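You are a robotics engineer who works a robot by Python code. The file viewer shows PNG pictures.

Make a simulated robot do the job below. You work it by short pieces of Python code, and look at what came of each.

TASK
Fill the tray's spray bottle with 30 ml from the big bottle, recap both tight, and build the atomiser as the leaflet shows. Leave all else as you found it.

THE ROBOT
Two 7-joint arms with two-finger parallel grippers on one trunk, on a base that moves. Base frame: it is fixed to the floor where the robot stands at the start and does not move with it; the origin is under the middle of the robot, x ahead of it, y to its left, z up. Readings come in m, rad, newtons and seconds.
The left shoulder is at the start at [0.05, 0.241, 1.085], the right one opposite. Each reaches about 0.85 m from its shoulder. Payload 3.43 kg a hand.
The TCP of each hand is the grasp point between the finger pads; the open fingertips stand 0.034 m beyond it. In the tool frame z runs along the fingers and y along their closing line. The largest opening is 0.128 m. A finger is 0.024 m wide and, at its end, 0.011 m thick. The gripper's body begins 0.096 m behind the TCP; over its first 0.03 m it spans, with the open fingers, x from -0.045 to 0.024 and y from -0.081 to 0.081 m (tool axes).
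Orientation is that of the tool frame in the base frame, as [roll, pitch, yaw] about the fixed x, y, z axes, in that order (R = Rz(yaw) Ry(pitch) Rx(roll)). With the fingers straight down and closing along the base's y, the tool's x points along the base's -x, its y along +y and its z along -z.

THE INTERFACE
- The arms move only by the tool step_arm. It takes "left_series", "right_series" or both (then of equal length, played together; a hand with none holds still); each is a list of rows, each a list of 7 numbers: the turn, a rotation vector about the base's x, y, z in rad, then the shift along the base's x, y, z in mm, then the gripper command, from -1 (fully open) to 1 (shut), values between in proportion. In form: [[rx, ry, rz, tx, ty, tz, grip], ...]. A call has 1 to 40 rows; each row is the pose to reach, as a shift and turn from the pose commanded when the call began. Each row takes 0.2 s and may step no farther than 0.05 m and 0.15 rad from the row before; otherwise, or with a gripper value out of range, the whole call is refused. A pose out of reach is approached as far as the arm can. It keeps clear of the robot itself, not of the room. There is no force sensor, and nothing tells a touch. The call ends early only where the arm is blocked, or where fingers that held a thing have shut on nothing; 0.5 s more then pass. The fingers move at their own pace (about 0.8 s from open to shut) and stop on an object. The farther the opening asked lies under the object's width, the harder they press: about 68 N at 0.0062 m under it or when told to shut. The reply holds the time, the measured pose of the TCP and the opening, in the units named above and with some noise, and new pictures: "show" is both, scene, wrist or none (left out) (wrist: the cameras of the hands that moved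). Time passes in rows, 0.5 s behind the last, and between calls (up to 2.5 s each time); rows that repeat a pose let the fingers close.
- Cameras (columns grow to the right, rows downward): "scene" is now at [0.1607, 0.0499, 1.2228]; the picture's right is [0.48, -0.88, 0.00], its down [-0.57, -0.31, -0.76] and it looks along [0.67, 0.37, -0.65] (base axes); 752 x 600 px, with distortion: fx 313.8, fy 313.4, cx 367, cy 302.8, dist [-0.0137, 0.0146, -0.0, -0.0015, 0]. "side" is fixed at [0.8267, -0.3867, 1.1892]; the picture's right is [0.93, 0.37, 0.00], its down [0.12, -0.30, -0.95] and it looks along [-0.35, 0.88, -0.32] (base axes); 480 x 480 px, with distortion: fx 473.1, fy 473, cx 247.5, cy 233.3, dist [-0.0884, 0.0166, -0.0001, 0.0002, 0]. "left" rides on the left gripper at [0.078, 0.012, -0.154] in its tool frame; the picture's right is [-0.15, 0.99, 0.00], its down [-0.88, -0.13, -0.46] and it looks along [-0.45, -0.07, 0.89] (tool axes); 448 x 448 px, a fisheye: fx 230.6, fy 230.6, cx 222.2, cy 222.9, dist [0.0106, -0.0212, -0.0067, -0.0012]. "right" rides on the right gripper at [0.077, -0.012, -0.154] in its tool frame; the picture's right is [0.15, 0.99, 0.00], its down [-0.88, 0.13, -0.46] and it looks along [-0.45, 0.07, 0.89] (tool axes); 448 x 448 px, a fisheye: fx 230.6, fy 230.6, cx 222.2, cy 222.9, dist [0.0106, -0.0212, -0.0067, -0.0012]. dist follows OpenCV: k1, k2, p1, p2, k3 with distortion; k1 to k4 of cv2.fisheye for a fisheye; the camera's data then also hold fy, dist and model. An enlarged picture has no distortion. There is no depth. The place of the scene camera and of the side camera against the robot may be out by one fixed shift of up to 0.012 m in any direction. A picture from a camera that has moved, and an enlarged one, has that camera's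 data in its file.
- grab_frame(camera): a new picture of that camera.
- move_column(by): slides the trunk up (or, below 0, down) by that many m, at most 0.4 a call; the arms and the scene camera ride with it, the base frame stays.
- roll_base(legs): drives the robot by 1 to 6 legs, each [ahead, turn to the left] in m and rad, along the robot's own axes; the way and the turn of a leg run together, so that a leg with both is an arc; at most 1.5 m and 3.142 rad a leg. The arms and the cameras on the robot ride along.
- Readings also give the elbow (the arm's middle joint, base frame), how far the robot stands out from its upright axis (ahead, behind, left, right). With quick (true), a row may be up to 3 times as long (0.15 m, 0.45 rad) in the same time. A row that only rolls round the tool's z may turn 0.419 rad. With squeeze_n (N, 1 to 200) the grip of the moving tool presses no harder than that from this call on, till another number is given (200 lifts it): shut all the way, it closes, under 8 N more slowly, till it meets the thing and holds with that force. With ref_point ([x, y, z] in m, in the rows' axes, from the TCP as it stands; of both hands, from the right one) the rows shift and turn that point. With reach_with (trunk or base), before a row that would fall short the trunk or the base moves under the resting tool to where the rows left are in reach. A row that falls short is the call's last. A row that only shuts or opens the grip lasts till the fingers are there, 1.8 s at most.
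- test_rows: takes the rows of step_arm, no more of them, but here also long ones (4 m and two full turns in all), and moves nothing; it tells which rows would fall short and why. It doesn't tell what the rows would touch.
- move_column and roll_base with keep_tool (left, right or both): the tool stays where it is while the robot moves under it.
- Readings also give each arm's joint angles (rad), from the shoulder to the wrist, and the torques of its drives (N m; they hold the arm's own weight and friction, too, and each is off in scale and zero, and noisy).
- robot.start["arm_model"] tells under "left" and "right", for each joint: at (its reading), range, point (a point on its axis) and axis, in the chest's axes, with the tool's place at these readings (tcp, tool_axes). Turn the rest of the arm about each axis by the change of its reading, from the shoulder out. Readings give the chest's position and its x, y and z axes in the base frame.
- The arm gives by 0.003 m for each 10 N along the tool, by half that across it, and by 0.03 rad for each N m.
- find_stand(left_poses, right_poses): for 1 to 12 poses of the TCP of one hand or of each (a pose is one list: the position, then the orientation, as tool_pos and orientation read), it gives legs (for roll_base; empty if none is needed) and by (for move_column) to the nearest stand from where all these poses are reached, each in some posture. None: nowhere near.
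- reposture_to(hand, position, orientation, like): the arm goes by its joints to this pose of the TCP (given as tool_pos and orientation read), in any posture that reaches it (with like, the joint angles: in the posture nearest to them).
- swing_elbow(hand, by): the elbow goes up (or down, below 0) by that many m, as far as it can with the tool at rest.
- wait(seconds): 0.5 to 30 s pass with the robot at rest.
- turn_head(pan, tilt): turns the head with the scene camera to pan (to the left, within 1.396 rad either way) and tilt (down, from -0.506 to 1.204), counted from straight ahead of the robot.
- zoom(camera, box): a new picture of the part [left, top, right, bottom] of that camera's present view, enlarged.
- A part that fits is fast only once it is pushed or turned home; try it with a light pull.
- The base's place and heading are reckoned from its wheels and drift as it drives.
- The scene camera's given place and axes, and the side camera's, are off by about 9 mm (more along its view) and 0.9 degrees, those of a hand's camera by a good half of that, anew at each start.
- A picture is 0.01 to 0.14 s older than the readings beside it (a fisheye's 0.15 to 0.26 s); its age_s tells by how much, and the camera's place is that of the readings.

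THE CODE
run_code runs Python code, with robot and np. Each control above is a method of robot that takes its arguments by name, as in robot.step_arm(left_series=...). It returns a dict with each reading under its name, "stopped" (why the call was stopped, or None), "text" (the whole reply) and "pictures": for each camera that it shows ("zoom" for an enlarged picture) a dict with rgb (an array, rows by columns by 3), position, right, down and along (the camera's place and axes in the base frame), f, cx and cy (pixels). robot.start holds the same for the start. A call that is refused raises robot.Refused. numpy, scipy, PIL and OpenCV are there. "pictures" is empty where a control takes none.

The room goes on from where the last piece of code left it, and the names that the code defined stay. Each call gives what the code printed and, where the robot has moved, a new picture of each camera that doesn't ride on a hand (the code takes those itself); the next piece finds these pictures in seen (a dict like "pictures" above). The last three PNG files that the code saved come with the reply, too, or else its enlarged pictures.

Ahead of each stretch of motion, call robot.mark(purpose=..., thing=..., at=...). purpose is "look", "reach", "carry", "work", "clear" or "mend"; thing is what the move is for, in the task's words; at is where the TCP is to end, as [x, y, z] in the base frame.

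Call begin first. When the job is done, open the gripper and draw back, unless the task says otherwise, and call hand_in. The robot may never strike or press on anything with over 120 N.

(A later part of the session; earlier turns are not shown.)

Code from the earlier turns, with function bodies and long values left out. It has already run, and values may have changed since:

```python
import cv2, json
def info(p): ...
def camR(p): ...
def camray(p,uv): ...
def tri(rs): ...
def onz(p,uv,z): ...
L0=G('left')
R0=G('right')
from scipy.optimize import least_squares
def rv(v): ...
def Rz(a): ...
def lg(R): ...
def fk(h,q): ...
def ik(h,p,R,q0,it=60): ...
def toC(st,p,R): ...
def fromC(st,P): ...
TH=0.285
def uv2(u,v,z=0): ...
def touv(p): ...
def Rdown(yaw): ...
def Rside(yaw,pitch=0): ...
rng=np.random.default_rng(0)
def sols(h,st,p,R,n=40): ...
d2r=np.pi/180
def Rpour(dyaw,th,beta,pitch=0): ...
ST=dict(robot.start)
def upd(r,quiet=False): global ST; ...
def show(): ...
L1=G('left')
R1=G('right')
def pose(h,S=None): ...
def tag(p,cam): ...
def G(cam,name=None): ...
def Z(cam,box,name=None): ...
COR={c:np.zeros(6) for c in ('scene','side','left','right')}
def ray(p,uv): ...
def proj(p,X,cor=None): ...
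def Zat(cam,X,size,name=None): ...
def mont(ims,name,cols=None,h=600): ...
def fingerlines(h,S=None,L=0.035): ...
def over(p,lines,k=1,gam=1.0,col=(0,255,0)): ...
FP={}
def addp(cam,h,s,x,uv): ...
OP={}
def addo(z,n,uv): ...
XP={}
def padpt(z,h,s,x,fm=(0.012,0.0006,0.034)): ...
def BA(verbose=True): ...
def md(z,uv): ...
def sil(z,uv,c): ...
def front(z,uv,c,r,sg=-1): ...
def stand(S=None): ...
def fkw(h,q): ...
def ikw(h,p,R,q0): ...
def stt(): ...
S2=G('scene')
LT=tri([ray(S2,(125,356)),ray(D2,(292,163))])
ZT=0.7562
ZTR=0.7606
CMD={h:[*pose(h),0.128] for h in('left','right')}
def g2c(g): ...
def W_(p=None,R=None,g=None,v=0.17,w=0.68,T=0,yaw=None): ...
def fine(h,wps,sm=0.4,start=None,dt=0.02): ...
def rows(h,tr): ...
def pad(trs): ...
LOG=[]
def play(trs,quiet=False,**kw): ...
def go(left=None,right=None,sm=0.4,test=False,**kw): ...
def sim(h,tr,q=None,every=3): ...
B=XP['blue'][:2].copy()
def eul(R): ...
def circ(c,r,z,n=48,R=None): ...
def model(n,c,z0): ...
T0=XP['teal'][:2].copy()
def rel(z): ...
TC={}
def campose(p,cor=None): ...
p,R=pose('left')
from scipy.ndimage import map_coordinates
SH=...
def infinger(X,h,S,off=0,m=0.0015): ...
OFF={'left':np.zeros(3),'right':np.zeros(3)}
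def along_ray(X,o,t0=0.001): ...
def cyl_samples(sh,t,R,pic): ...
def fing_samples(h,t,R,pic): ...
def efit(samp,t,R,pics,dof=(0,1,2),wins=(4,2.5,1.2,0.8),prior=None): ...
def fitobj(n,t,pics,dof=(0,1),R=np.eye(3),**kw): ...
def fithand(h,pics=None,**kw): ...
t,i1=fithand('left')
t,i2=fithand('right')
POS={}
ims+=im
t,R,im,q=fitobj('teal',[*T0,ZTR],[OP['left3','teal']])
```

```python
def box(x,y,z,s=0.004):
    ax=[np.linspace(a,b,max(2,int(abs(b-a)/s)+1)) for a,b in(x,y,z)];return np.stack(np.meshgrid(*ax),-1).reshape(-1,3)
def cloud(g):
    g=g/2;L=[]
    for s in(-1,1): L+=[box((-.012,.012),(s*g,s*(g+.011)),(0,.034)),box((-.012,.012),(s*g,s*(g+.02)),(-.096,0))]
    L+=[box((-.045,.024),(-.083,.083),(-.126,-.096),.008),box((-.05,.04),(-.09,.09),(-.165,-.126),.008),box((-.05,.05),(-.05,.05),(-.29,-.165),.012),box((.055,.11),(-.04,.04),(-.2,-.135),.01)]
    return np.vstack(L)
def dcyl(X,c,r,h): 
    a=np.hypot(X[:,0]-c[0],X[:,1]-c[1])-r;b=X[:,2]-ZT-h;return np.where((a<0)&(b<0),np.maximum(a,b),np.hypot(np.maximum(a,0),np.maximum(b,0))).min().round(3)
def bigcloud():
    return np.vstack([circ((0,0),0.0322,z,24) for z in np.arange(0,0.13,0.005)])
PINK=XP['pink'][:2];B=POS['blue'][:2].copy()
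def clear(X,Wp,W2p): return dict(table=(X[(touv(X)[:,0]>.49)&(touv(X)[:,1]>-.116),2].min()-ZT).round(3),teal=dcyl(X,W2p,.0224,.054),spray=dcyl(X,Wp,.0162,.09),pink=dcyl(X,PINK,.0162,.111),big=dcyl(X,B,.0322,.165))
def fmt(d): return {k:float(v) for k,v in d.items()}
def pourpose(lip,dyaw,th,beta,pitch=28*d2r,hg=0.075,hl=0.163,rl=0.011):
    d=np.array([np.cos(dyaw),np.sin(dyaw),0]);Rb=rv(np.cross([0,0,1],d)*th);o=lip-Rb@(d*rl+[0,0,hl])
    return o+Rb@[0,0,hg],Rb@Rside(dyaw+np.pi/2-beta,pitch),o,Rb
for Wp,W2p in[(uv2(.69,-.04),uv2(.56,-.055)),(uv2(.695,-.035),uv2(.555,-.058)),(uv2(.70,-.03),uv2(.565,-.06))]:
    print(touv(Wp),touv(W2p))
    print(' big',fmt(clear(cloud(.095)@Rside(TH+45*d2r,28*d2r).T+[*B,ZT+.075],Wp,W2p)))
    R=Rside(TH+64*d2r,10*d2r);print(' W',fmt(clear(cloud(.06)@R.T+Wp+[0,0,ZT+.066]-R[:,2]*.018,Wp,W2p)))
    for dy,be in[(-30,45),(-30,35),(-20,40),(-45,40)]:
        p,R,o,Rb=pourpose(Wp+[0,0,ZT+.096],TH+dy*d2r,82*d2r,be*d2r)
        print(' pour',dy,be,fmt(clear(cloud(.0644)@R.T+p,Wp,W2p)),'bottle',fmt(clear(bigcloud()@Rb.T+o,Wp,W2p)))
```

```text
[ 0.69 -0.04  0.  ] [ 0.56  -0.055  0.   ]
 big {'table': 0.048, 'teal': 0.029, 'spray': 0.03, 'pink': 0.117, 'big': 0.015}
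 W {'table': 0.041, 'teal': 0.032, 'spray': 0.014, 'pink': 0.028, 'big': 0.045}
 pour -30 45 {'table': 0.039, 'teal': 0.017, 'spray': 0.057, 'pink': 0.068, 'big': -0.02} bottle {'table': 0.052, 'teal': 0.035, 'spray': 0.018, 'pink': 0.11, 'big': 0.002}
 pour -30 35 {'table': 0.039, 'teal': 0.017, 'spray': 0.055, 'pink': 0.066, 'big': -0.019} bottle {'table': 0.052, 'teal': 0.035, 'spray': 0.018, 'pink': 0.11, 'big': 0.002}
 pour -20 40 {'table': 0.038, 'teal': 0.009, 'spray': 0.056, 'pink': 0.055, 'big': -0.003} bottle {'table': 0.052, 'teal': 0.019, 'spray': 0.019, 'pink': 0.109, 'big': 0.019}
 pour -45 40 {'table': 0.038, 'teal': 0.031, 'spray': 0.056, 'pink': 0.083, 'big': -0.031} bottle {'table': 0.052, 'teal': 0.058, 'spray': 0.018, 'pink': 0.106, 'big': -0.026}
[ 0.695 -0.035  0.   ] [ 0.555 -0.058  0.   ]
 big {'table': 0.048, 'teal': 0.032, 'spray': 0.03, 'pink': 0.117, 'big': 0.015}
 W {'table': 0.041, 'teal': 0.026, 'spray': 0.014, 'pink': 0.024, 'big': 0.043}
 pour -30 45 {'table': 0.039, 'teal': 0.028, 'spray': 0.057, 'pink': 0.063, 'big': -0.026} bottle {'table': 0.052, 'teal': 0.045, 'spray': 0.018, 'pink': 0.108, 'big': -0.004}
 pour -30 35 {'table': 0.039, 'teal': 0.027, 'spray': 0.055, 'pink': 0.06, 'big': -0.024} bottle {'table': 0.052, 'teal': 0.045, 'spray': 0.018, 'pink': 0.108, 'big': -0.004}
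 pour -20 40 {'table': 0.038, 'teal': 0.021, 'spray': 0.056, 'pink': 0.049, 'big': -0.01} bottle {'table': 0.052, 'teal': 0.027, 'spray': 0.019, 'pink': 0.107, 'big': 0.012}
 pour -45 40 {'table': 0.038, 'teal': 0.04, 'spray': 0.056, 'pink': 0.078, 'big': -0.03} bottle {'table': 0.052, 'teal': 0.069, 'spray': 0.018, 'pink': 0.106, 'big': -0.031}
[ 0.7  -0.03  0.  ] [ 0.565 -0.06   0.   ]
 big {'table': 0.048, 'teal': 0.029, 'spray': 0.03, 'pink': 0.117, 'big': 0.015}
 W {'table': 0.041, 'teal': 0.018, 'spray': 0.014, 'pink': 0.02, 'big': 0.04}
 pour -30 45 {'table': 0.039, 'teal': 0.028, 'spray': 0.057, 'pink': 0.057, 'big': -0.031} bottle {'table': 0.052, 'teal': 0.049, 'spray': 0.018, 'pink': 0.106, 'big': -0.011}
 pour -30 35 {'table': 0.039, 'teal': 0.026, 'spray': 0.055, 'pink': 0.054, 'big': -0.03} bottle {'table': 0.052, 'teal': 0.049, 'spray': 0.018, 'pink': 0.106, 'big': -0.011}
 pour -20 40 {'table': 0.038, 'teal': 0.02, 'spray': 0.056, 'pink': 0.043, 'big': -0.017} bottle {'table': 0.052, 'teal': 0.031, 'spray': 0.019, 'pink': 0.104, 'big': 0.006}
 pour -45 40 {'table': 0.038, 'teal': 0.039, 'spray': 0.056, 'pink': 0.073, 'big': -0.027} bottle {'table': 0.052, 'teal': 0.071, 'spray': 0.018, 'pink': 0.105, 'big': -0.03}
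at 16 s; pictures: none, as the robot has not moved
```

```python
WP=uv2(.695,-.035)[:2];W2=uv2(.558,-.055)[:2]
def shut(h,tr,g=0.0): return tr+[[tr[-1][0],tr[-1][1],tr[-1][2]],[tr[-1][0],tr[-1][1],g]]
tl=shut('left',fine('left',[W_([POS['teal'][0]+.0022,POS['teal'][1]-.0006,0.8102],v=0.08)]))
play({'left':tl},squeeze_n=15)
t,i1=fithand('left')
pc=[Zat(c,POS['teal']+[0,0,.03],0.1) for c in('side','scene')]
tt,R,im,q=fitobj('teal',POS['teal'],pc,(0,1,2));print(tt,q,'in hand',(tt-t)*1000)
mont(im+[Zat('left',POS['teal']+[0,0,.03],0.1)],'a.png',3,500)
path=[W_([0.808,0.575,0.94]),W_([0.76,0.48,1.01],yaw=-0.6),W_([0.575,0.15,1.01],yaw=-1.6),W_([*W2,0.95],yaw=-0.35),W_([*W2,0.83],yaw=-0.5),W_([*W2,0.8102-0.0044+0.0005],v=0.04)]
trs=go(left=path,test=True);sim('left',trs['left'])
```

```text
{"left joints allow a turn about the tool's z of": [3.316, -2.618]}
left [0.8141 0.5799 0.8099] [-3.141 -0.003 -2.944] gap 0.0442 
  q [ 1.48  1.22 -1.96  1.06  1.79 -1.15  0.3 ] tau [ 8.72  0.21  5.22 -1.76  0.14  0.06  0.06] elb [0.539 0.588 1.164]
right [ 0.634  -0.1048  0.901 ] [-3.136 -1.08   1.116] gap 0.0948 
  q [ 0.92  0.96 -1.24  1.67 -0.92  0.76 -1.29] tau [ 9.19  3.17  6.51  2.49  0.66 -0.23  0.1 ] elb [ 0.265 -0.382  1.07 ]
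t 19.5 base [0.2193, 0.1388, -0.311] chest [0.2135, 0.1403, 1.1843]
left err mm [ 0.5  0.1 -0.3] mrad [-1.2  2.8 -2.4]
left true [0.8114 0.5799 0.8086] true-read [-2.7 -0.  -1.3] true-cmd [-2.2  0.1 -1.6] (0.13, [70, 98])
[0.8115 0.5802 0.7598] (0.15, [119, 118]) in hand [  0.1316   0.2898 -48.8323]
{'left': 32} every row is in reach
0 True [ 1.51  1.24 -1.96  1.08  1.78 -1.17  0.31] elb [0.54 0.59 1.17]
3 True [ 1.73  1.33 -1.91  1.21  1.67 -1.41  0.38] elb [0.51 0.61 1.19]
6 True [ 1.87  1.38 -1.85  1.44  1.62 -1.59  0.29] elb [0.5  0.62 1.2 ]
9 True [ 1.94  1.39 -1.81  1.68  1.65 -1.69  0.14] elb [0.5  0.62 1.21]
12 True [ 1.94  1.33 -1.79  1.94  1.7  -1.67  0.06] elb [0.51 0.61 1.21]
15 True [ 1.93  1.17 -1.77  2.11  1.76 -1.62 -0.02] elb [0.54 0.58 1.23]
18 True [ 1.91  0.92 -1.73  2.19  1.8  -1.55 -0.11] elb [0.59 0.52 1.25]
21 True [ 1.86  0.64 -1.69  2.17  1.79 -1.49 -0.24] elb [0.63 0.44 1.26]
24 True [ 1.7   0.47 -1.79  2.13  1.59 -1.38 -0.5 ] elb [0.64 0.39 1.22]
27 True [ 1.55  0.43 -1.94  2.06  1.37 -1.25 -0.84] elb [0.64 0.37 1.17]
30 True [ 1.5   0.41 -1.98  2.02  1.31 -1.21 -0.87] elb [0.64 0.37 1.15]
31 True [ 1.49  0.41 -1.98  2.01  1.3  -1.21 -0.87] elb [0.64 0.37 1.15]
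at 20 s; pictures: scene, side, a.png
```

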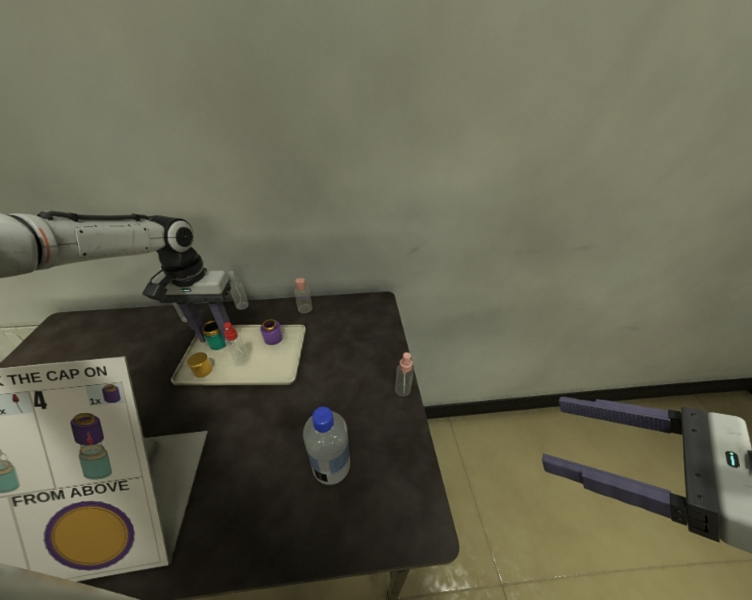

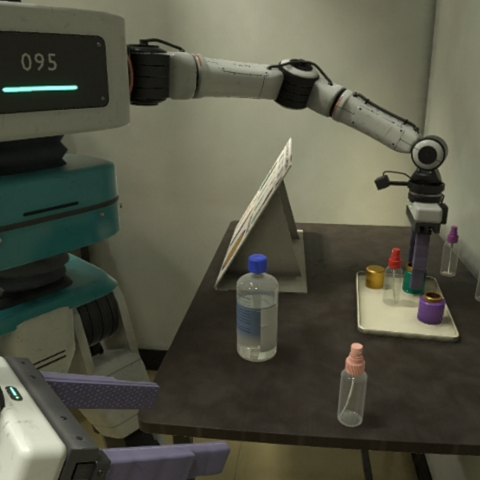

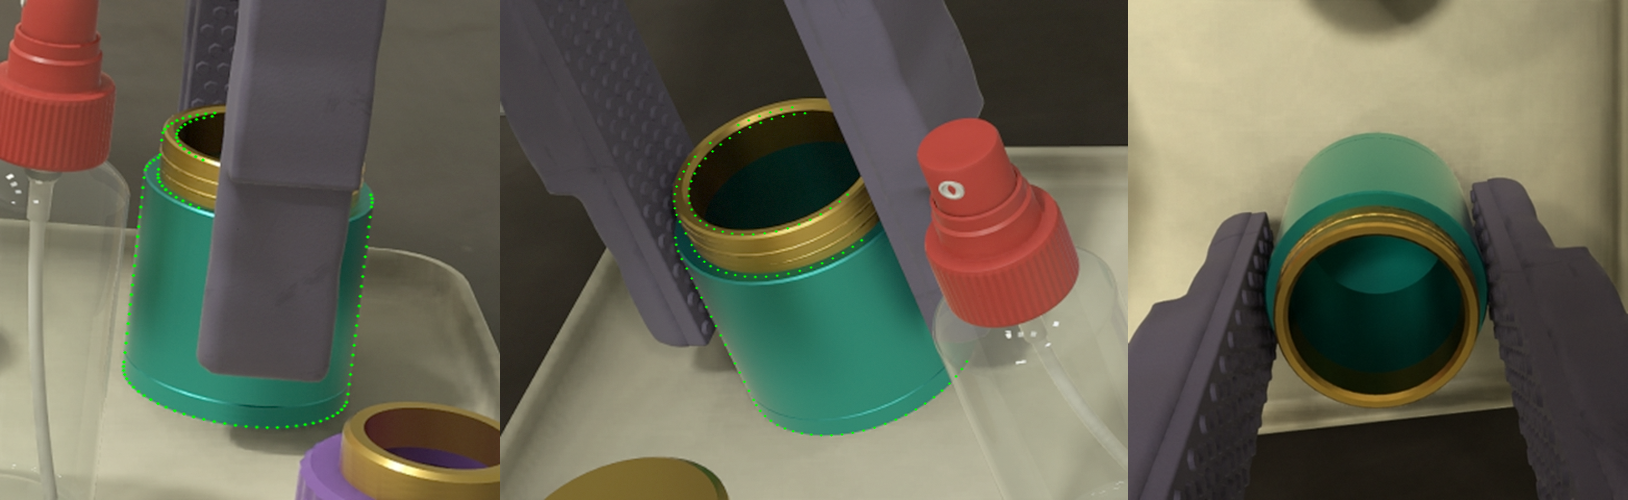

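```python
robot.mark(purpose='carry',thing='atomiser base (teal)',at=[*map(float,W2),0.806])
go(left=path)
t,i1=fithand('left')
X=np.array([*W2,ZT]);pc=[Zat(c,X+[0,0,.03],0.1) for c in('side','scene','right')]
tt,R,im,q=fitobj('teal',t-[0,0,.0485],pc[:2],(0,1,2));print(tt,q,'in hand',(tt-t)*1000)
mont(im+[pc[2]],'a.png',3,500)
```

```text
{"left joints allow a turn about the tool's z of": [2.094, -4.014]}
left [0.551  0.1056 0.8058] [3.138 0.003 0.291] gap 0.0442 
  q [ 1.5   0.41 -1.99  2.02  1.3  -1.19 -0.87] tau [10.04 -1.14  5.15  1.38  0.1   0.12  0.11] elb [0.645 0.37  1.156]
right [ 0.634  -0.1048  0.9012] [-3.138 -1.08   1.118] gap 0.0948 
  q [ 0.91  0.96 -1.24  1.67 -0.92  0.76 -1.3 ] tau [ 9.13  3.34  6.72  2.07  0.69 -0.23  0.11] elb [ 0.267 -0.382  1.073]
t 26.2 base [0.2193, 0.1388, -0.311] chest [0.2144, 0.1406, 1.1861]
left err mm [ 0.   1.5 -0.5] mrad [-4.3  1.8 -0.6]
left true [0.5514 0.1011 0.8082] true-read [ 0.4 -4.5  2.4] true-cmd [ 0.4 -3.   1.9] (0.09, [71, 4])
[0.5484 0.1047 0.7562] (0.16, [95, 37]) in hand [ -2.9671   3.6236 -52.0228]
at 26 s; pictures: scene, side, a.png
```

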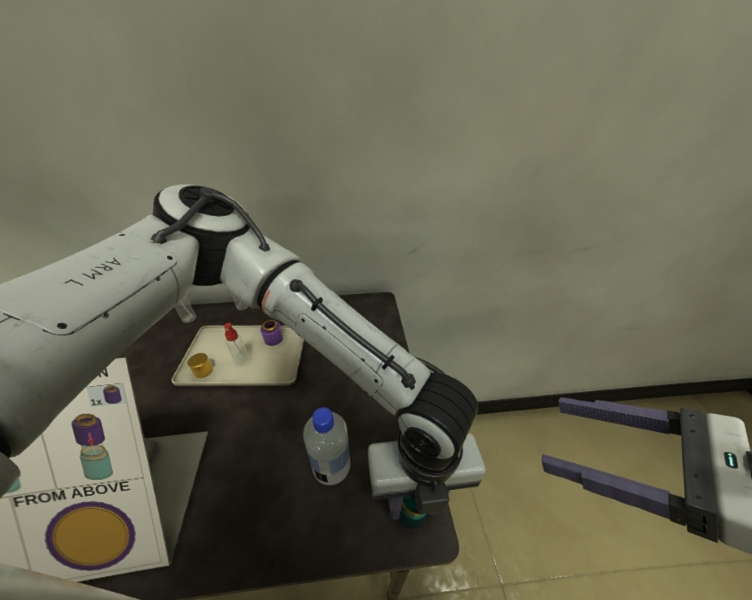

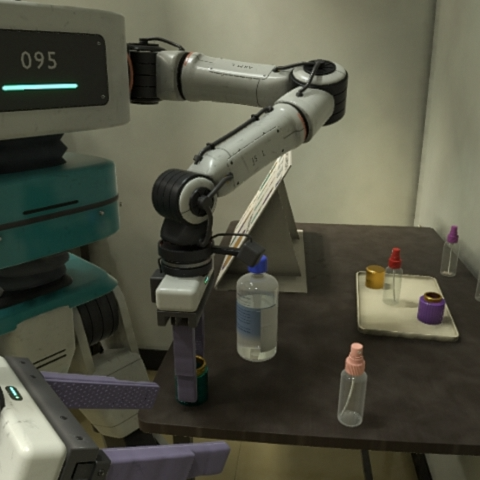

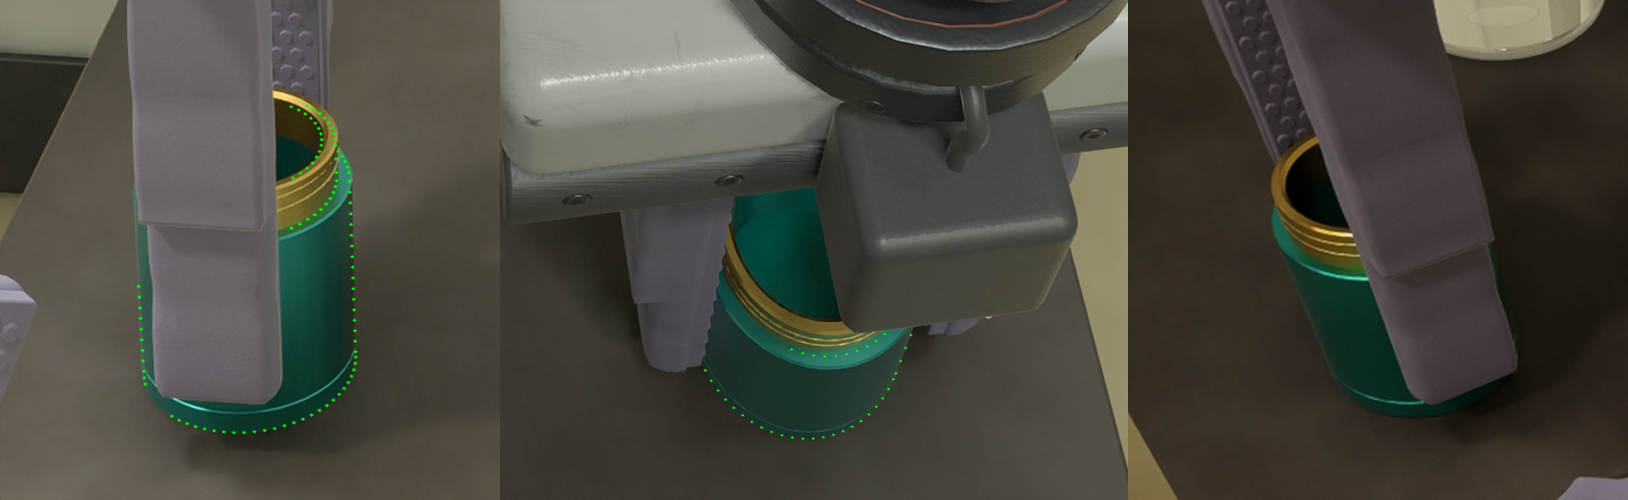

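```python
def hold(h,n,g=None): p,R,g0=CMD[h];return [[p,R,g0 if g is None else g]]*n
def setg(tr,g,i=0): return tr[:i]+[[p,R,g] for p,R,_ in tr[i:]]
robot.mark(purpose='clear',thing='atomiser base (teal)',at=[*map(float,W2),0.806])
play({'left':hold('left',1,0.056)},quiet=True);print(ST['left_finger_gap'])
RB=Rside(TH+45*d2r,28*d2r);PB=np.array([*B,ZT+0.075])
lp=[W_([*W2,0.87]),W_([W2[0]+.005,W2[1]+.02,0.985],yaw=-0.65),W_([*B,0.985],yaw=-0.65),W_([*B,0.965],yaw=-0.2)]
rp=[W_(T=1.4),W_(uv2(0.525,-0.07,0.895),RB),W_(PB-RB[:,2]*0.085),W_(PB-RB[:,2]*0.03,v=0.1)]
trs=go(left=lp,right=rp,test=True);sim('left',trs['left'],every=6);sim('right',trs['right'])
robot.mark(purpose='reach',thing='big bottle and its cap',at=PB.tolist())
play(trs)
```

```text
{"left joints allow a turn about the tool's z of": [2.094, -4.014]}
0.0564
{'left': 15, 'right': 22} every row is in reach
0 True [ 1.51  0.41 -1.98  2.03  1.32 -1.21 -0.87] elb [0.65 0.37 1.16]
6 True [ 1.81  0.54 -1.75  2.17  1.71 -1.41 -1.5 ] elb [0.64 0.41 1.25]
12 True [ 1.82  1.02 -1.73  2.32  1.7  -1.52 -2.61] elb [0.58 0.54 1.23]
14 True [ 1.79  1.02 -1.75  2.32  1.66 -1.5  -2.75] elb [0.58 0.54 1.22]
0 True [ 0.91  0.95 -1.24  1.66 -0.91  0.77 -1.31] elb [ 0.26 -0.38  1.07]
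3 True [ 0.91  0.95 -1.24  1.66 -0.91  0.77 -1.31] elb [ 0.26 -0.38  1.07]
6 True [ 0.91  0.95 -1.24  1.66 -0.91  0.77 -1.31] elb [ 0.26 -0.38  1.07]
9 True [ 0.91  0.98 -1.33  1.87 -1.05  0.58 -1.14] elb [ 0.26 -0.39  1.07]
12 True [ 1.04  0.94 -1.63  2.14 -1.73  0.28 -0.42] elb [ 0.28 -0.38  1.08]
15 True [ 0.77  0.71 -1.46  2.2  -2.44  0.5   0.15] elb [ 0.3  -0.33  1.01]
18 True [ 0.7   0.42 -1.45  1.99 -2.57  0.58  0.2 ] elb [ 0.34 -0.26  0.96]
21 True [ 0.69  0.3  -1.46  1.86 -2.59  0.55  0.19] elb [ 0.35 -0.23  0.95]
{"left joints allow a turn about the tool's z of": [0.175, -5.76], "right joints allow a turn about the tool's z of": [1.745, -3.665]}
left [0.5944 0.2433 0.9639] [-3.14  -0.001 -1.207] gap 0.0564 
  q [ 1.8   1.02 -1.76  2.32  1.66 -1.49 -2.75] tau [ 7.71 -1.2   5.28 -1.31  0.12  0.15  0.04] elb [0.58  0.542 1.221]
right [0.5793 0.2222 0.8459] [ 3.138 -1.079  1.076] gap 0.0948 
  q [ 0.66  0.29 -1.43  1.86 -2.57  0.58  0.15] tau [ 7.26 -3.13  5.19  5.24 -0.04 -0.95  0.18] elb [ 0.345 -0.231  0.95 ]
t 31.7 base [0.2193, 0.1388, -0.311] chest [0.2154, 0.1399, 1.1849]
left err mm [ 2.3 -0.9 -1.1] mrad [-0.4 -1.8  1.4]
right err mm [-0.1  1.3  0.6] mrad [-3.5 -0.   2.4]
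at 32 s; pictures: scene, side
```

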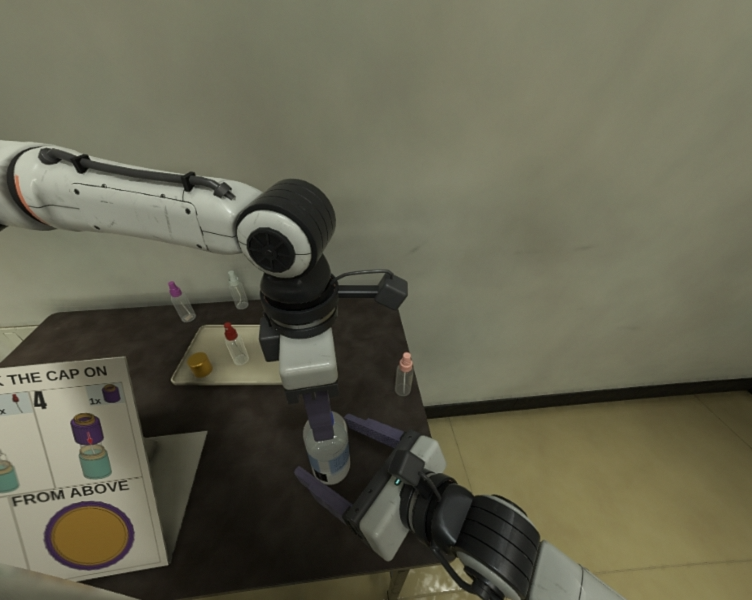

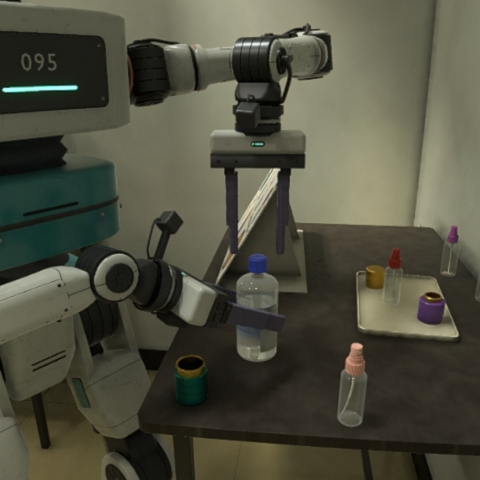

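```python
# anchor the scene camera on fixed features
LFa=onz(S2,(168,566),ZT+.003);LFb=LT[0];LFn=np.cross(LFb-LFa,uv2(0,1));LFn/=np.linalg.norm(LFn)
def gray(p):
    g=np.log(cv2.cvtColor(p['rgb'],cv2.COLOR_RGB2GRAY).astype(np.float32)+10);g=cv2.GaussianBlur(g,(0,0),0.8)-cv2.GaussianBlur(g,(0,0),4);return np.clip(128+g*150,0,255).astype(np.uint8)
g2=gray(S2);FE=[];FX=[]
for poly,kind,n in[([(8,368),(130,350),(172,570),(30,570),(8,500)],'leaf',50),([(392,348),(418,348),(418,375),(392,375)],0.85,4),([(292,274),(312,274),(312,292),(292,292)],0.85,3),([(165,278),(186,278),(186,298),(165,298)],0.85,2),([(165,372),(185,372),(185,390),(165,390)],0.765,1),([(285,370),(305,370),(305,390),(285,390)],0.765,1),([(296,318),(312,318),(312,334),(296,334)],0.765,1),([(380,285),(400,285),(400,300),(380,300)],0.756,1),([(420,400),(440,400),(440,425),(420,425)],None,0),([(415,570),(500,570),(500,592),(415,592)],None,0),([(445,545),(465,545),(465,566),(445,566)],0.756,1),([(200,422),(215,422),(215,440),(200,440)],0.76,1)]:
    if not n: continue
    m=np.zeros(g2.shape,np.uint8);cv2.fillPoly(m,[np.array(poly)],255)
    for uv in cv2.goodFeaturesToTrack(g2,n,0.05,6,mask=m).reshape(-1,2):
        o,d=ray(S2,uv);FE.append(uv);FX.append(o+d*((LFa-o)@LFn)/(d@LFn) if kind=='leaf' else onz(S2,uv,kind))
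FE=np.array(FE,np.float32);FX=np.array(FX);ANC={}
def campose(p,cor=None):
    c=(cor or COR)[p['cam']] if 'cam' in p else np.zeros(6)
    if '_R' not in p: p['_R']=camR(p)
    o,R=np.array(p['position']),p['_R']
    if p.get('cam') in TC:
        if '_T' not in p: p['_T']=pose(p['cam'],p['st'])
        t,Rt=p['_T'];o,R=t+Rt@TC[p['cam']][0],Rt@TC[p['cam']][1]
    if p.get('cam')=='scene': c=c+ANC.get(p['st']['time'],0)
    return o+R@c[:3],R@rv(c[3:])
def anchor(v=False):
    s=G('scene');g=gray(s);uv,ok,er=cv2.calcOpticalFlowPyrLK(g2,g,FE,proj(s,FX).astype(np.float32),winSize=(13,13),maxLevel=0,flags=cv2.OPTFLOW_USE_INITIAL_FLOW)
    cc=np.array([np.corrcoef(cv2.getRectSubPix(g2,(13,13),tuple(map(float,a))).ravel(),cv2.getRectSubPix(g,(13,13),tuple(map(float,np.clip(b,0,590)))).ravel()+rng.normal(0,.01,169))[0,1] for a,b in zip(FE,uv)])
    k=(ok.ravel()>0)&(cc>0.93)&(np.linalg.norm(uv-proj(s,FX),axis=1)<3)
    def f(x): ANC[ST['time']]=x;return np.r_[(proj(s,FX[k])-uv[k]).ravel()/0.12,x/0.0012]
    r=least_squares(f,np.zeros(6),x_scale=1e-3,loss='soft_l1');f(r.x)
    if v: print('anchor',k.sum(),(r.x*1000).round(1),np.median(np.abs(r.fun)).round(2))
def coarse(n,t,pics,R=np.eye(3),rad=0.006,st=0.0005,zs=(0,)):
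    t=np.array(t,float);g=np.arange(-rad,rad+1e-9,st);D=np.stack(np.meshgrid(g,g,zs),-1).reshape(-1,3);sc=np.zeros(len(D))
    for pic in pics:
        P,T=cyl_samples(SH[n],t,R,pic)
        if not len(P): continue
        X=P@R.T+t;tn=proj(pic,X+1e-4*T@R.T)-proj(pic,X);tn/=np.linalg.norm(tn,axis=1,keepdims=True);nn=tn[:,::-1]*[1,-1]
        F=cv2.GaussianBlur(np.sqrt(pic['rgb'].astype(np.float32)),(0,0),1.8);gy,gx=np.gradient(F,axis=(0,1));H,Wd=F.shape[:2]
        uv=np.round(proj(pic,(X[None]+D[:,None]).reshape(-1,3))).astype(int).reshape(len(D),-1,2);u=uv[...,0].clip(0,Wd-1);v=uv[...,1].clip(0,H-1)
        d=gx[v,u]*nn[None,:,:1]+gy[v,u]*nn[None,:,1:];mu=d.mean(-1,keepdims=True);sc+=np.sqrt(np.sqrt(mu[...,0]**2+3*((d-mu)**2).sum(-1))).sum(1)
    return t+D[sc.argmax()]
def loc(n,t,cams,size=None,zc=None,dof=(0,1),R=np.eye(3),zs=(0,),rad=0.006):
    t=np.array(t,float);top=max(c[2] for c in SH[n]['c']);bot=min(c[1] for c in SH[n]['c'])
    pics=[Zat(c,t+R@[0,0,(top+bot)/2 if zc is None else zc],size or max(top-bot+0.04,0.06)) for c in cams]
    t1=coarse(n,t,pics,R,rad,zs=zs);tt,RR,im,q=fitobj(n,t1,pics,dof,R,wins=(1.2,0.8,0.6))
    print(n,cams,tt,q,('tilt',RR[:2,2].round(3)) if len(dof)>3 else '');return tt,im
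anchor(True)
t,i0=loc('teal',[0.5484,0.1047,ZT],['side']);POS['teal']=t
t,i1=loc('blue',POS['blue'],['left']);OFF['left']=POS['blue']-t;print('left true-read',OFF['left']*1000)
t,i2=loc('blue',POS['blue'],['right']);print('right true-read',(POS['blue']-t)*1000)
t,i3=loc('bigbody',[*B,ZT],['right'],0.13)
t,i4=fithand('right');t,i5=fithand('left')
mont(i0+i1+i2+i3+i4+i5,'a.png',4,450)
```

```text
anchor 58 [-0.   0.2  0.   0.2 -0.   0.2] 0.17
teal ['side'] [0.5477 0.1049 0.7562] (0.12, [186]) 
blue ['left'] [0.5955 0.2437 0.9014] (0.06, [41]) 
left true-read [-3.3356  0.4176  0.    ]
blue ['right'] [0.5942 0.2449 0.9014] (0.07, [41]) 
right true-read [-2.1225 -0.7221  0.    ]
bigbody ['right'] [0.5961 0.2468 0.7562] (0.14, [58]) 
right true [0.5779 0.2222 0.8456] true-read [-1.4  0.  -0.3] true-cmd [-1.6  1.3  0.3] (0.16, [74, 104])
left true [0.5911 0.2421 0.9653] true-read [-3.3 -1.2  1.4] true-cmd [-1.  -2.   0.3] (0.18, [100, 43])
at 32 s; pictures: none, as the robot has not moved
```

View /workdir/runs/start0/a.png

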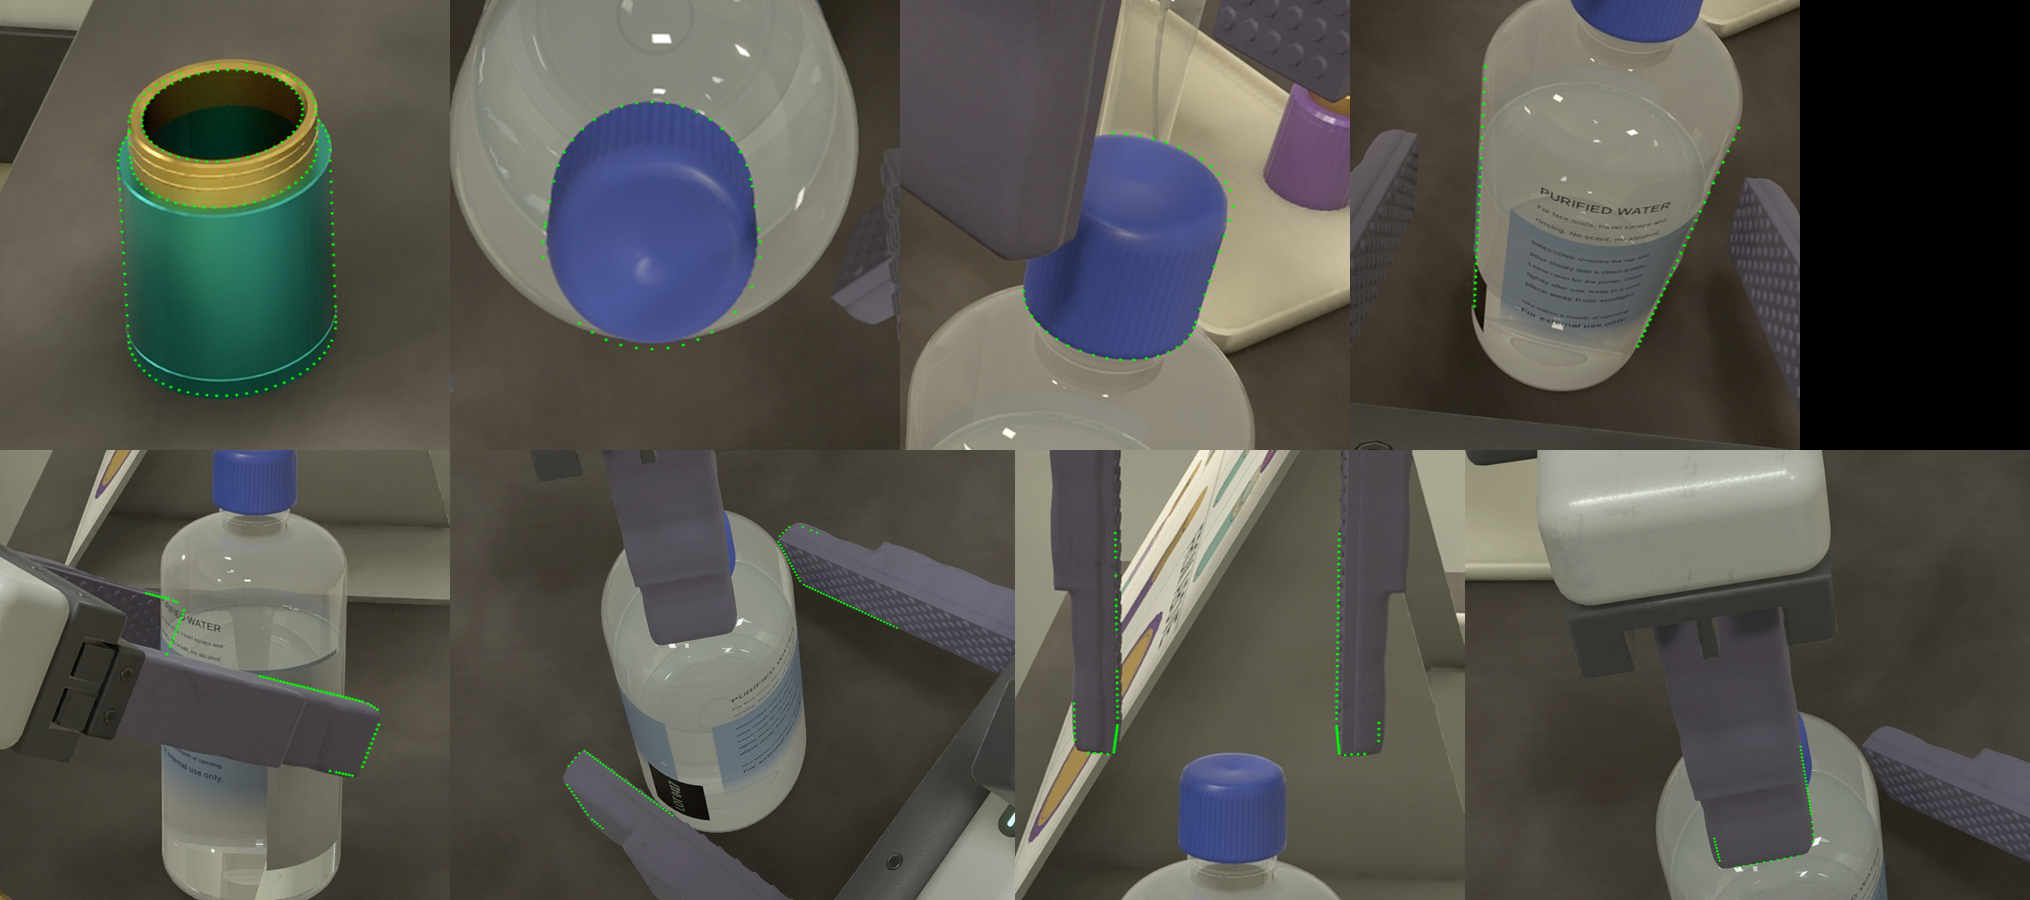

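```python
SH['blue']=dict(c=[(0.0142,0.0002,0.0178),(0.0122,0.0178,0.0208)],r=[],no=[(1,0),(0,1)])
SH['blue']=dict(c=[(0.0141,0.0001,0.0190)],r=[])
def play(trs,quiet=False,**kw):
    trs,n=pad(trs)
    for i in range(0,n,40):
        r=robot.step_arm(**{h+'_series':rows(h,t[i:i+40]) for h,t in trs.items()},**kw);upd(r,True);LOG.append({k:v for k,v in r.items() if k!='pictures'})
        for h,t in trs.items(): CMD[h]=list(t[i:i+40][-1])
        ex=[k for k in r if k not in robot.start and 'allow a turn' not in k]
        if ex: print({k:r[k] for k in ex})
        if r['stopped']: show();raise RuntimeError('stopped')
    if not quiet:
        show()
        for h in trs: p,R=pose(h);print(h,'err mm',((p-CMD[h][0])*1000).round(1),'mrad',(lg(R@CMD[h][1].T)*1000).round(1))
    return r
tr=shut('right',fine('right',[W_(PB+[.0018,-.001,-.0003],v=0.06)]))
tl=fine('left',[W_([B[0]+.001,B[1]+.0012,0.9385],v=0.05)])
play({'left':setg(tl,0.042),'right':tr},squeeze_n=30)
anchor(True)
tb,i0=loc('blue',POS['blue'],['side'])
t,i1=loc('blue',tb,['left']);print('cap rel left TCP',(t-pose('left')[0])*1000)
t,i2=loc('blue',tb,['right']);print('right true-read',(tb-t)*1000)
t,i5=fithand('left');t,i4=fithand('right')
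mont(i0+i1+i2+i5,'a.png',3,450)
```

```text
left [0.5943 0.244  0.9374] [-3.14   0.003 -1.208] gap 0.0415 
  q [ 1.74  1.02 -1.8   2.32  1.58 -1.45 -2.75] tau [ 8.16 -1.37  4.96 -0.53  0.11  0.13  0.03] elb [0.583 0.542 1.21 ]
right [0.5938 0.2437 0.8306] [ 3.14  -1.079  1.074] gap 0.064 
  q [ 0.66  0.21 -1.44  1.74 -2.57  0.55  0.12] tau [ 7.31 -4.06  5.02  4.84 -0.01 -0.94  0.17] elb [ 0.354 -0.206  0.942]
t 35.1 base [0.2193, 0.1388, -0.311] chest [0.2153, 0.14, 1.1849]
left err mm [ 1.2 -1.4 -1.1] mrad [ 3.4 -0.4  0.4]
right err mm [-0.1  0.5 -0.3] mrad [-3.1  0.8  2.2]
anchor 58 [-0.1  0.2  0.   0.1  0.   0.3] 0.15
blue ['side'] [0.5924 0.2437 0.9014] (0.04, [53]) 
blue ['left'] [0.5949 0.2428 0.9014] (0.12, [48]) 
cap rel left TCP [  0.5814  -1.201  -36.0469]
blue ['right'] [0.5941 0.2439 0.9014] (0.02, [29]) 
right true-read [-1.7275 -0.2719  0.    ]
left true [0.5909 0.245  0.9385] true-read [-3.4  1.   1.1] true-cmd [-2.2 -0.3  0. ] (0.3, [109, 22])
right true [0.5914 0.2436 0.8311] true-read [-2.4 -0.1  0.5] true-cmd [-2.5  0.4  0.2] (0.11, [59, 61])
at 35 s; pictures: scene, side, a.png
```

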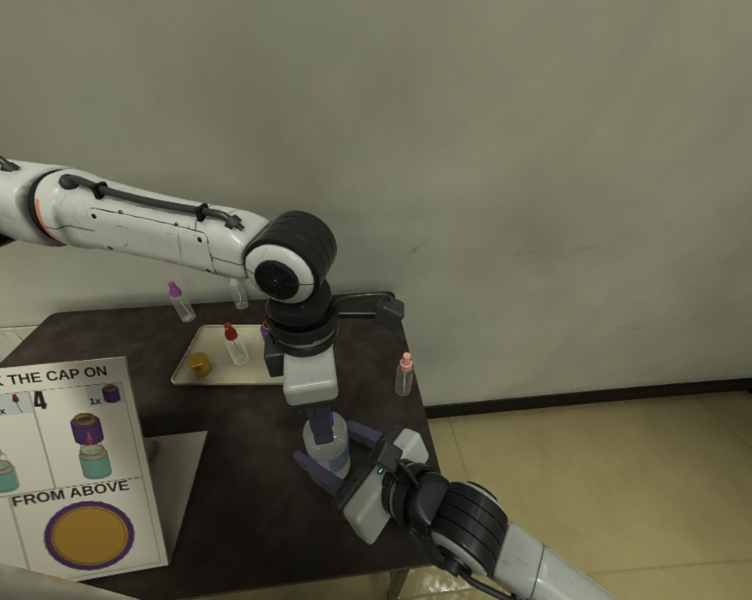

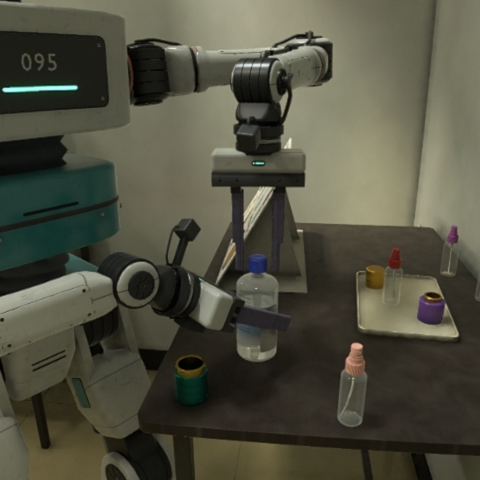

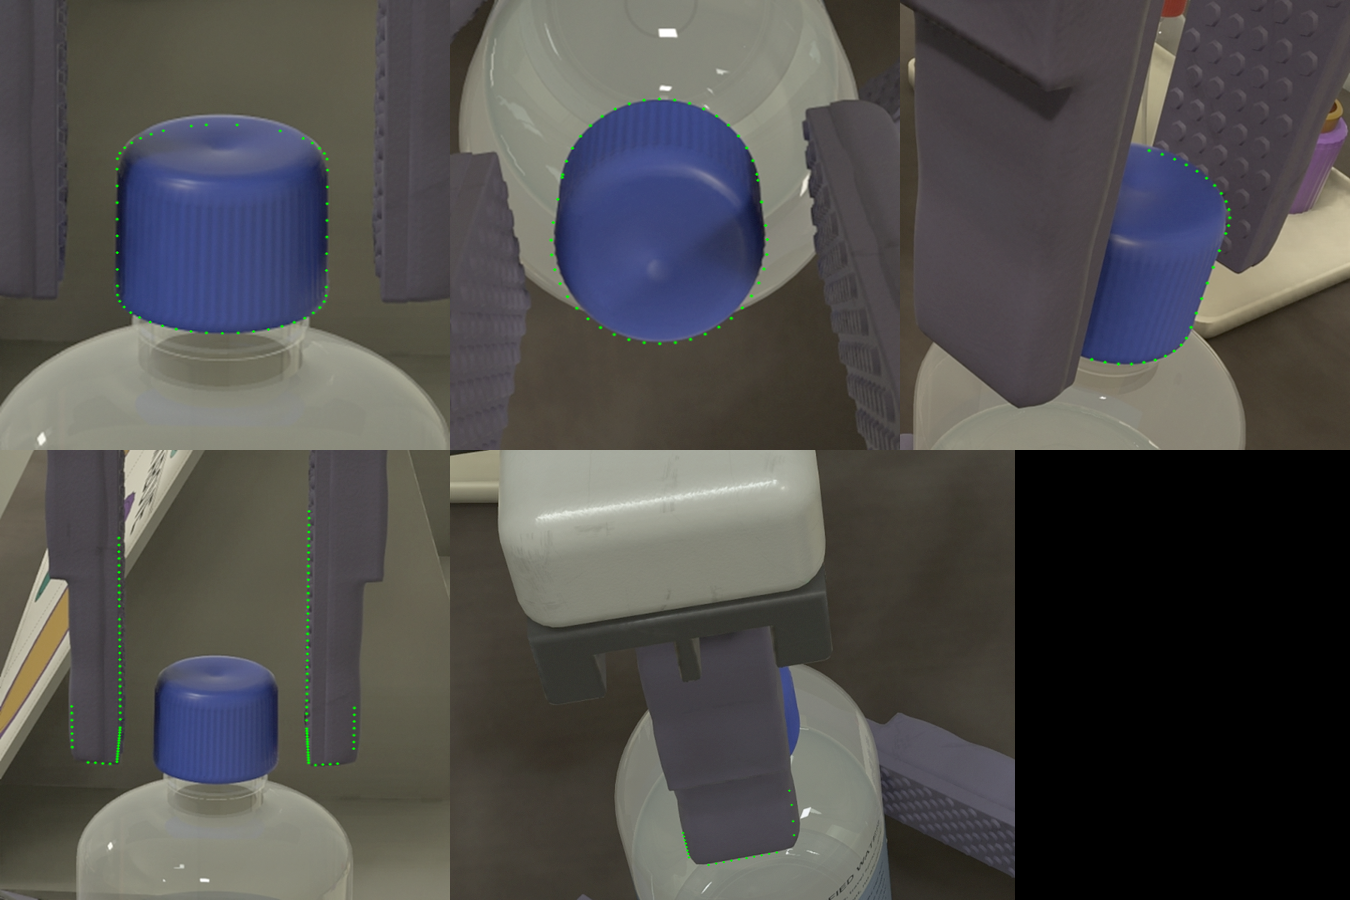

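```python
def turn(h,ang,pitch=0.003,w=1.7,dz=0,dxy=(0,0)):
    return fine(h,[W_(CMD[h][0]+[dxy[0],dxy[1],ang/(2*np.pi)*pitch+dz],yaw=ang,w=w)])
robot.mark(purpose='work',thing="big bottle's cap: unscrew",at=[float(B[0]),float(B[1]),0.942])
play({'left':shut('left',fine('left',[W_(CMD['left'][0]+[.0006,-.0011,0])],sm=0.1))},squeeze_n=40)
ref=Zat('side',np.array([*B,0.85]),0.19)
play({'left':turn('left',0.6,w=0.5)});ANG=0.6
now=Zat('side',np.array([*B,0.85]),0.19)
tb,i0=loc('blue',POS['blue'],['side'],dof=(0,2),rad=0)
mont([ref,now]+i0,'a.png',3,600)
```

```text
left [0.5941 0.2455 0.9378] [-3.139  0.003 -1.208] gap 0.0273 
  q [ 1.74  1.02 -1.8   2.32  1.58 -1.45 -2.75] tau [ 8.08 -1.46  5.35 -0.35  0.18  0.14  0.01] elb [0.588 0.543 1.212]
right [0.5936 0.2437 0.8306] [ 3.138 -1.079  1.076] gap 0.064 
  q [ 0.66  0.21 -1.44  1.74 -2.57  0.55  0.12] tau [ 7.24 -3.91  4.93  5.08 -0.05 -0.89  0.15] elb [ 0.354 -0.206  0.942]
t 36.9 base [0.2193, 0.1388, -0.311] chest [0.2153, 0.14, 1.1849]
left err mm [ 0.4  1.2 -0.7] mrad [ 3.7 -1.4  0.4]
left [0.5943 0.2454 0.9381] [-3.141  0.002 -0.61 ] gap 0.0273 
  q [ 1.72  1.02 -1.78  2.32  1.58 -1.46 -2.15] tau [ 7.63 -1.68  5.41 -0.51  0.02  0.01  0.1 ] elb [0.582 0.544 1.206]
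right [0.5935 0.2434 0.8306] [ 3.14  -1.077  1.069] gap 0.064 
  q [ 0.65  0.21 -1.44  1.75 -2.58  0.55  0.13] tau [ 6.92 -3.73  5.03  5.31 -0.01 -1.12  0.15] elb [ 0.352 -0.203  0.942]
t 38.8 base [0.2193, 0.1388, -0.311] chest [0.2153, 0.14, 1.1849]
left err mm [ 0.6  1.1 -0.7] mrad [ 1.6  1.3 -1.6]
blue ['side'] [0.592  0.2442 0.9014] (0.03, [28])
at 39 s; pictures: scene, side, a.png
```

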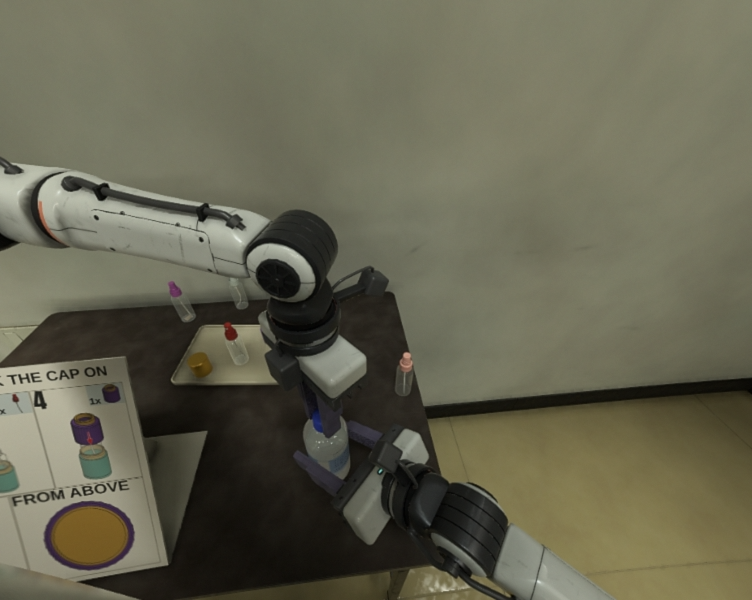

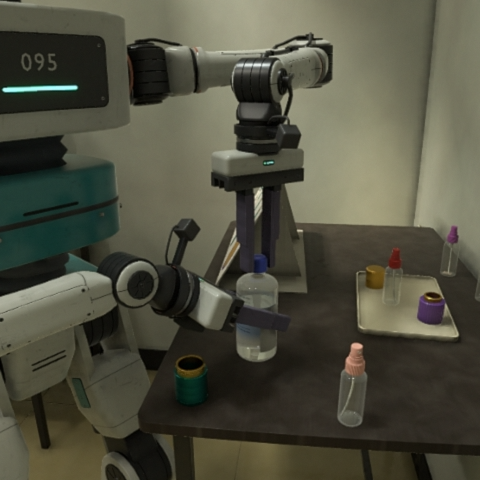

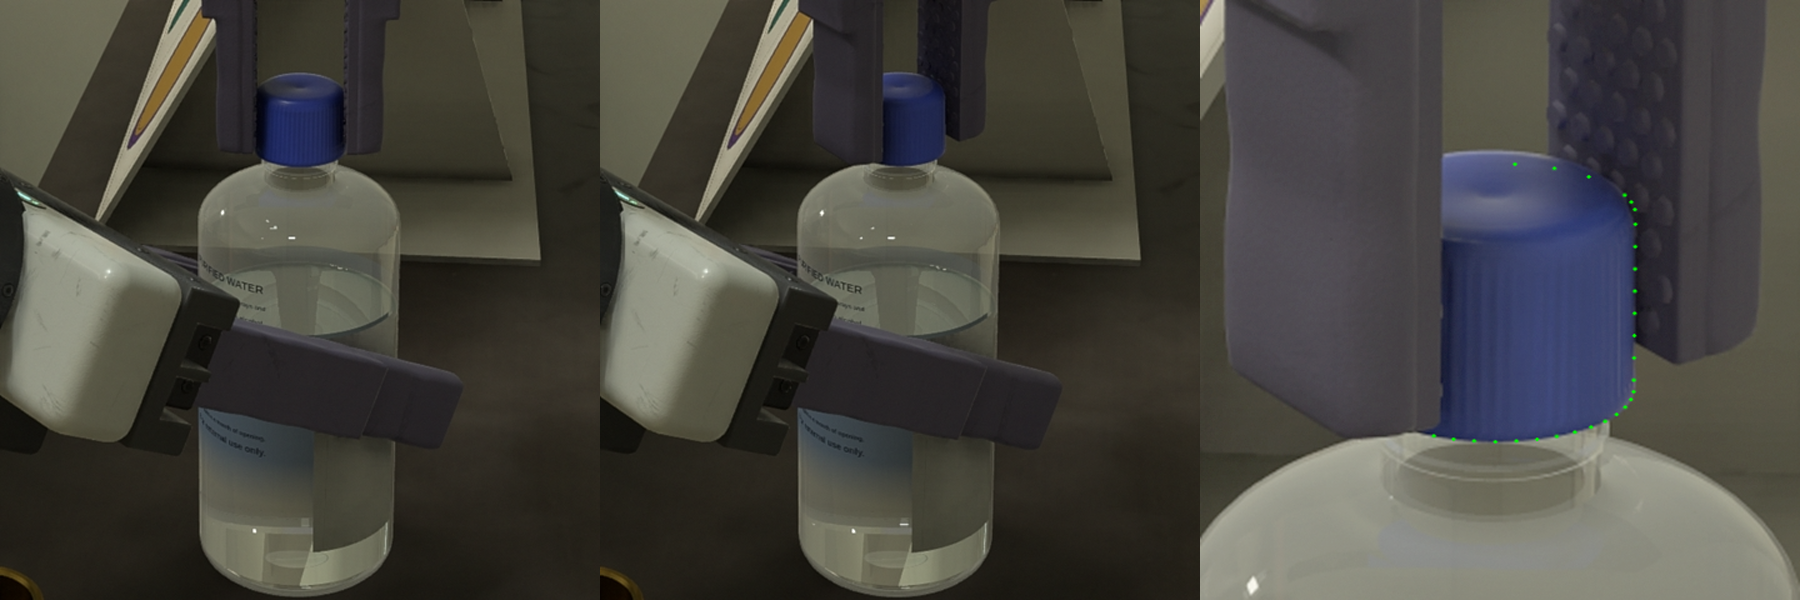

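```python
play({'left':turn('left',4.95)});ANG+=4.95
anchor()
now=Zat('side',np.array([*B,0.85]),0.19)
tb,i0=loc('blue',POS['blue']+[0,0,.002],['side','scene'],dof=(0,1,2),rad=0.002,zs=np.arange(-.003,.003,.0005))
mont([now]+i0+[Zat('right',tb,0.06)],'a.png',2,600)
```

```text
left [0.5938 0.2435 0.9415] [ 3.141  0.004 -1.939] gap 0.0273 
  q [ 1.77  1.02 -1.81  2.32  1.61 -1.46  2.8 ] tau [ 7.69 -1.12  5.29 -0.93  0.    0.09  0.07] elb [0.581 0.542 1.211]
right [0.5933 0.2433 0.8307] [-3.138 -1.078  1.068] gap 0.064 
  q [ 0.67  0.21 -1.45  1.76 -2.58  0.56  0.15] tau [ 7.16 -4.15  5.25  5.46 -0.24 -0.84  0.12] elb [ 0.358 -0.208  0.94 ]
t 42.5 base [0.2193, 0.1388, -0.311] chest [0.2143, 0.14, 1.1811]
left err mm [ 0.1 -0.8  0.4] mrad [ 3.9 -0.9  2.6]
blue ['side', 'scene'] [0.5918 0.2437 0.9041] (0.07, [29, 16])
at 42 s; pictures: scene, side, a.png
```

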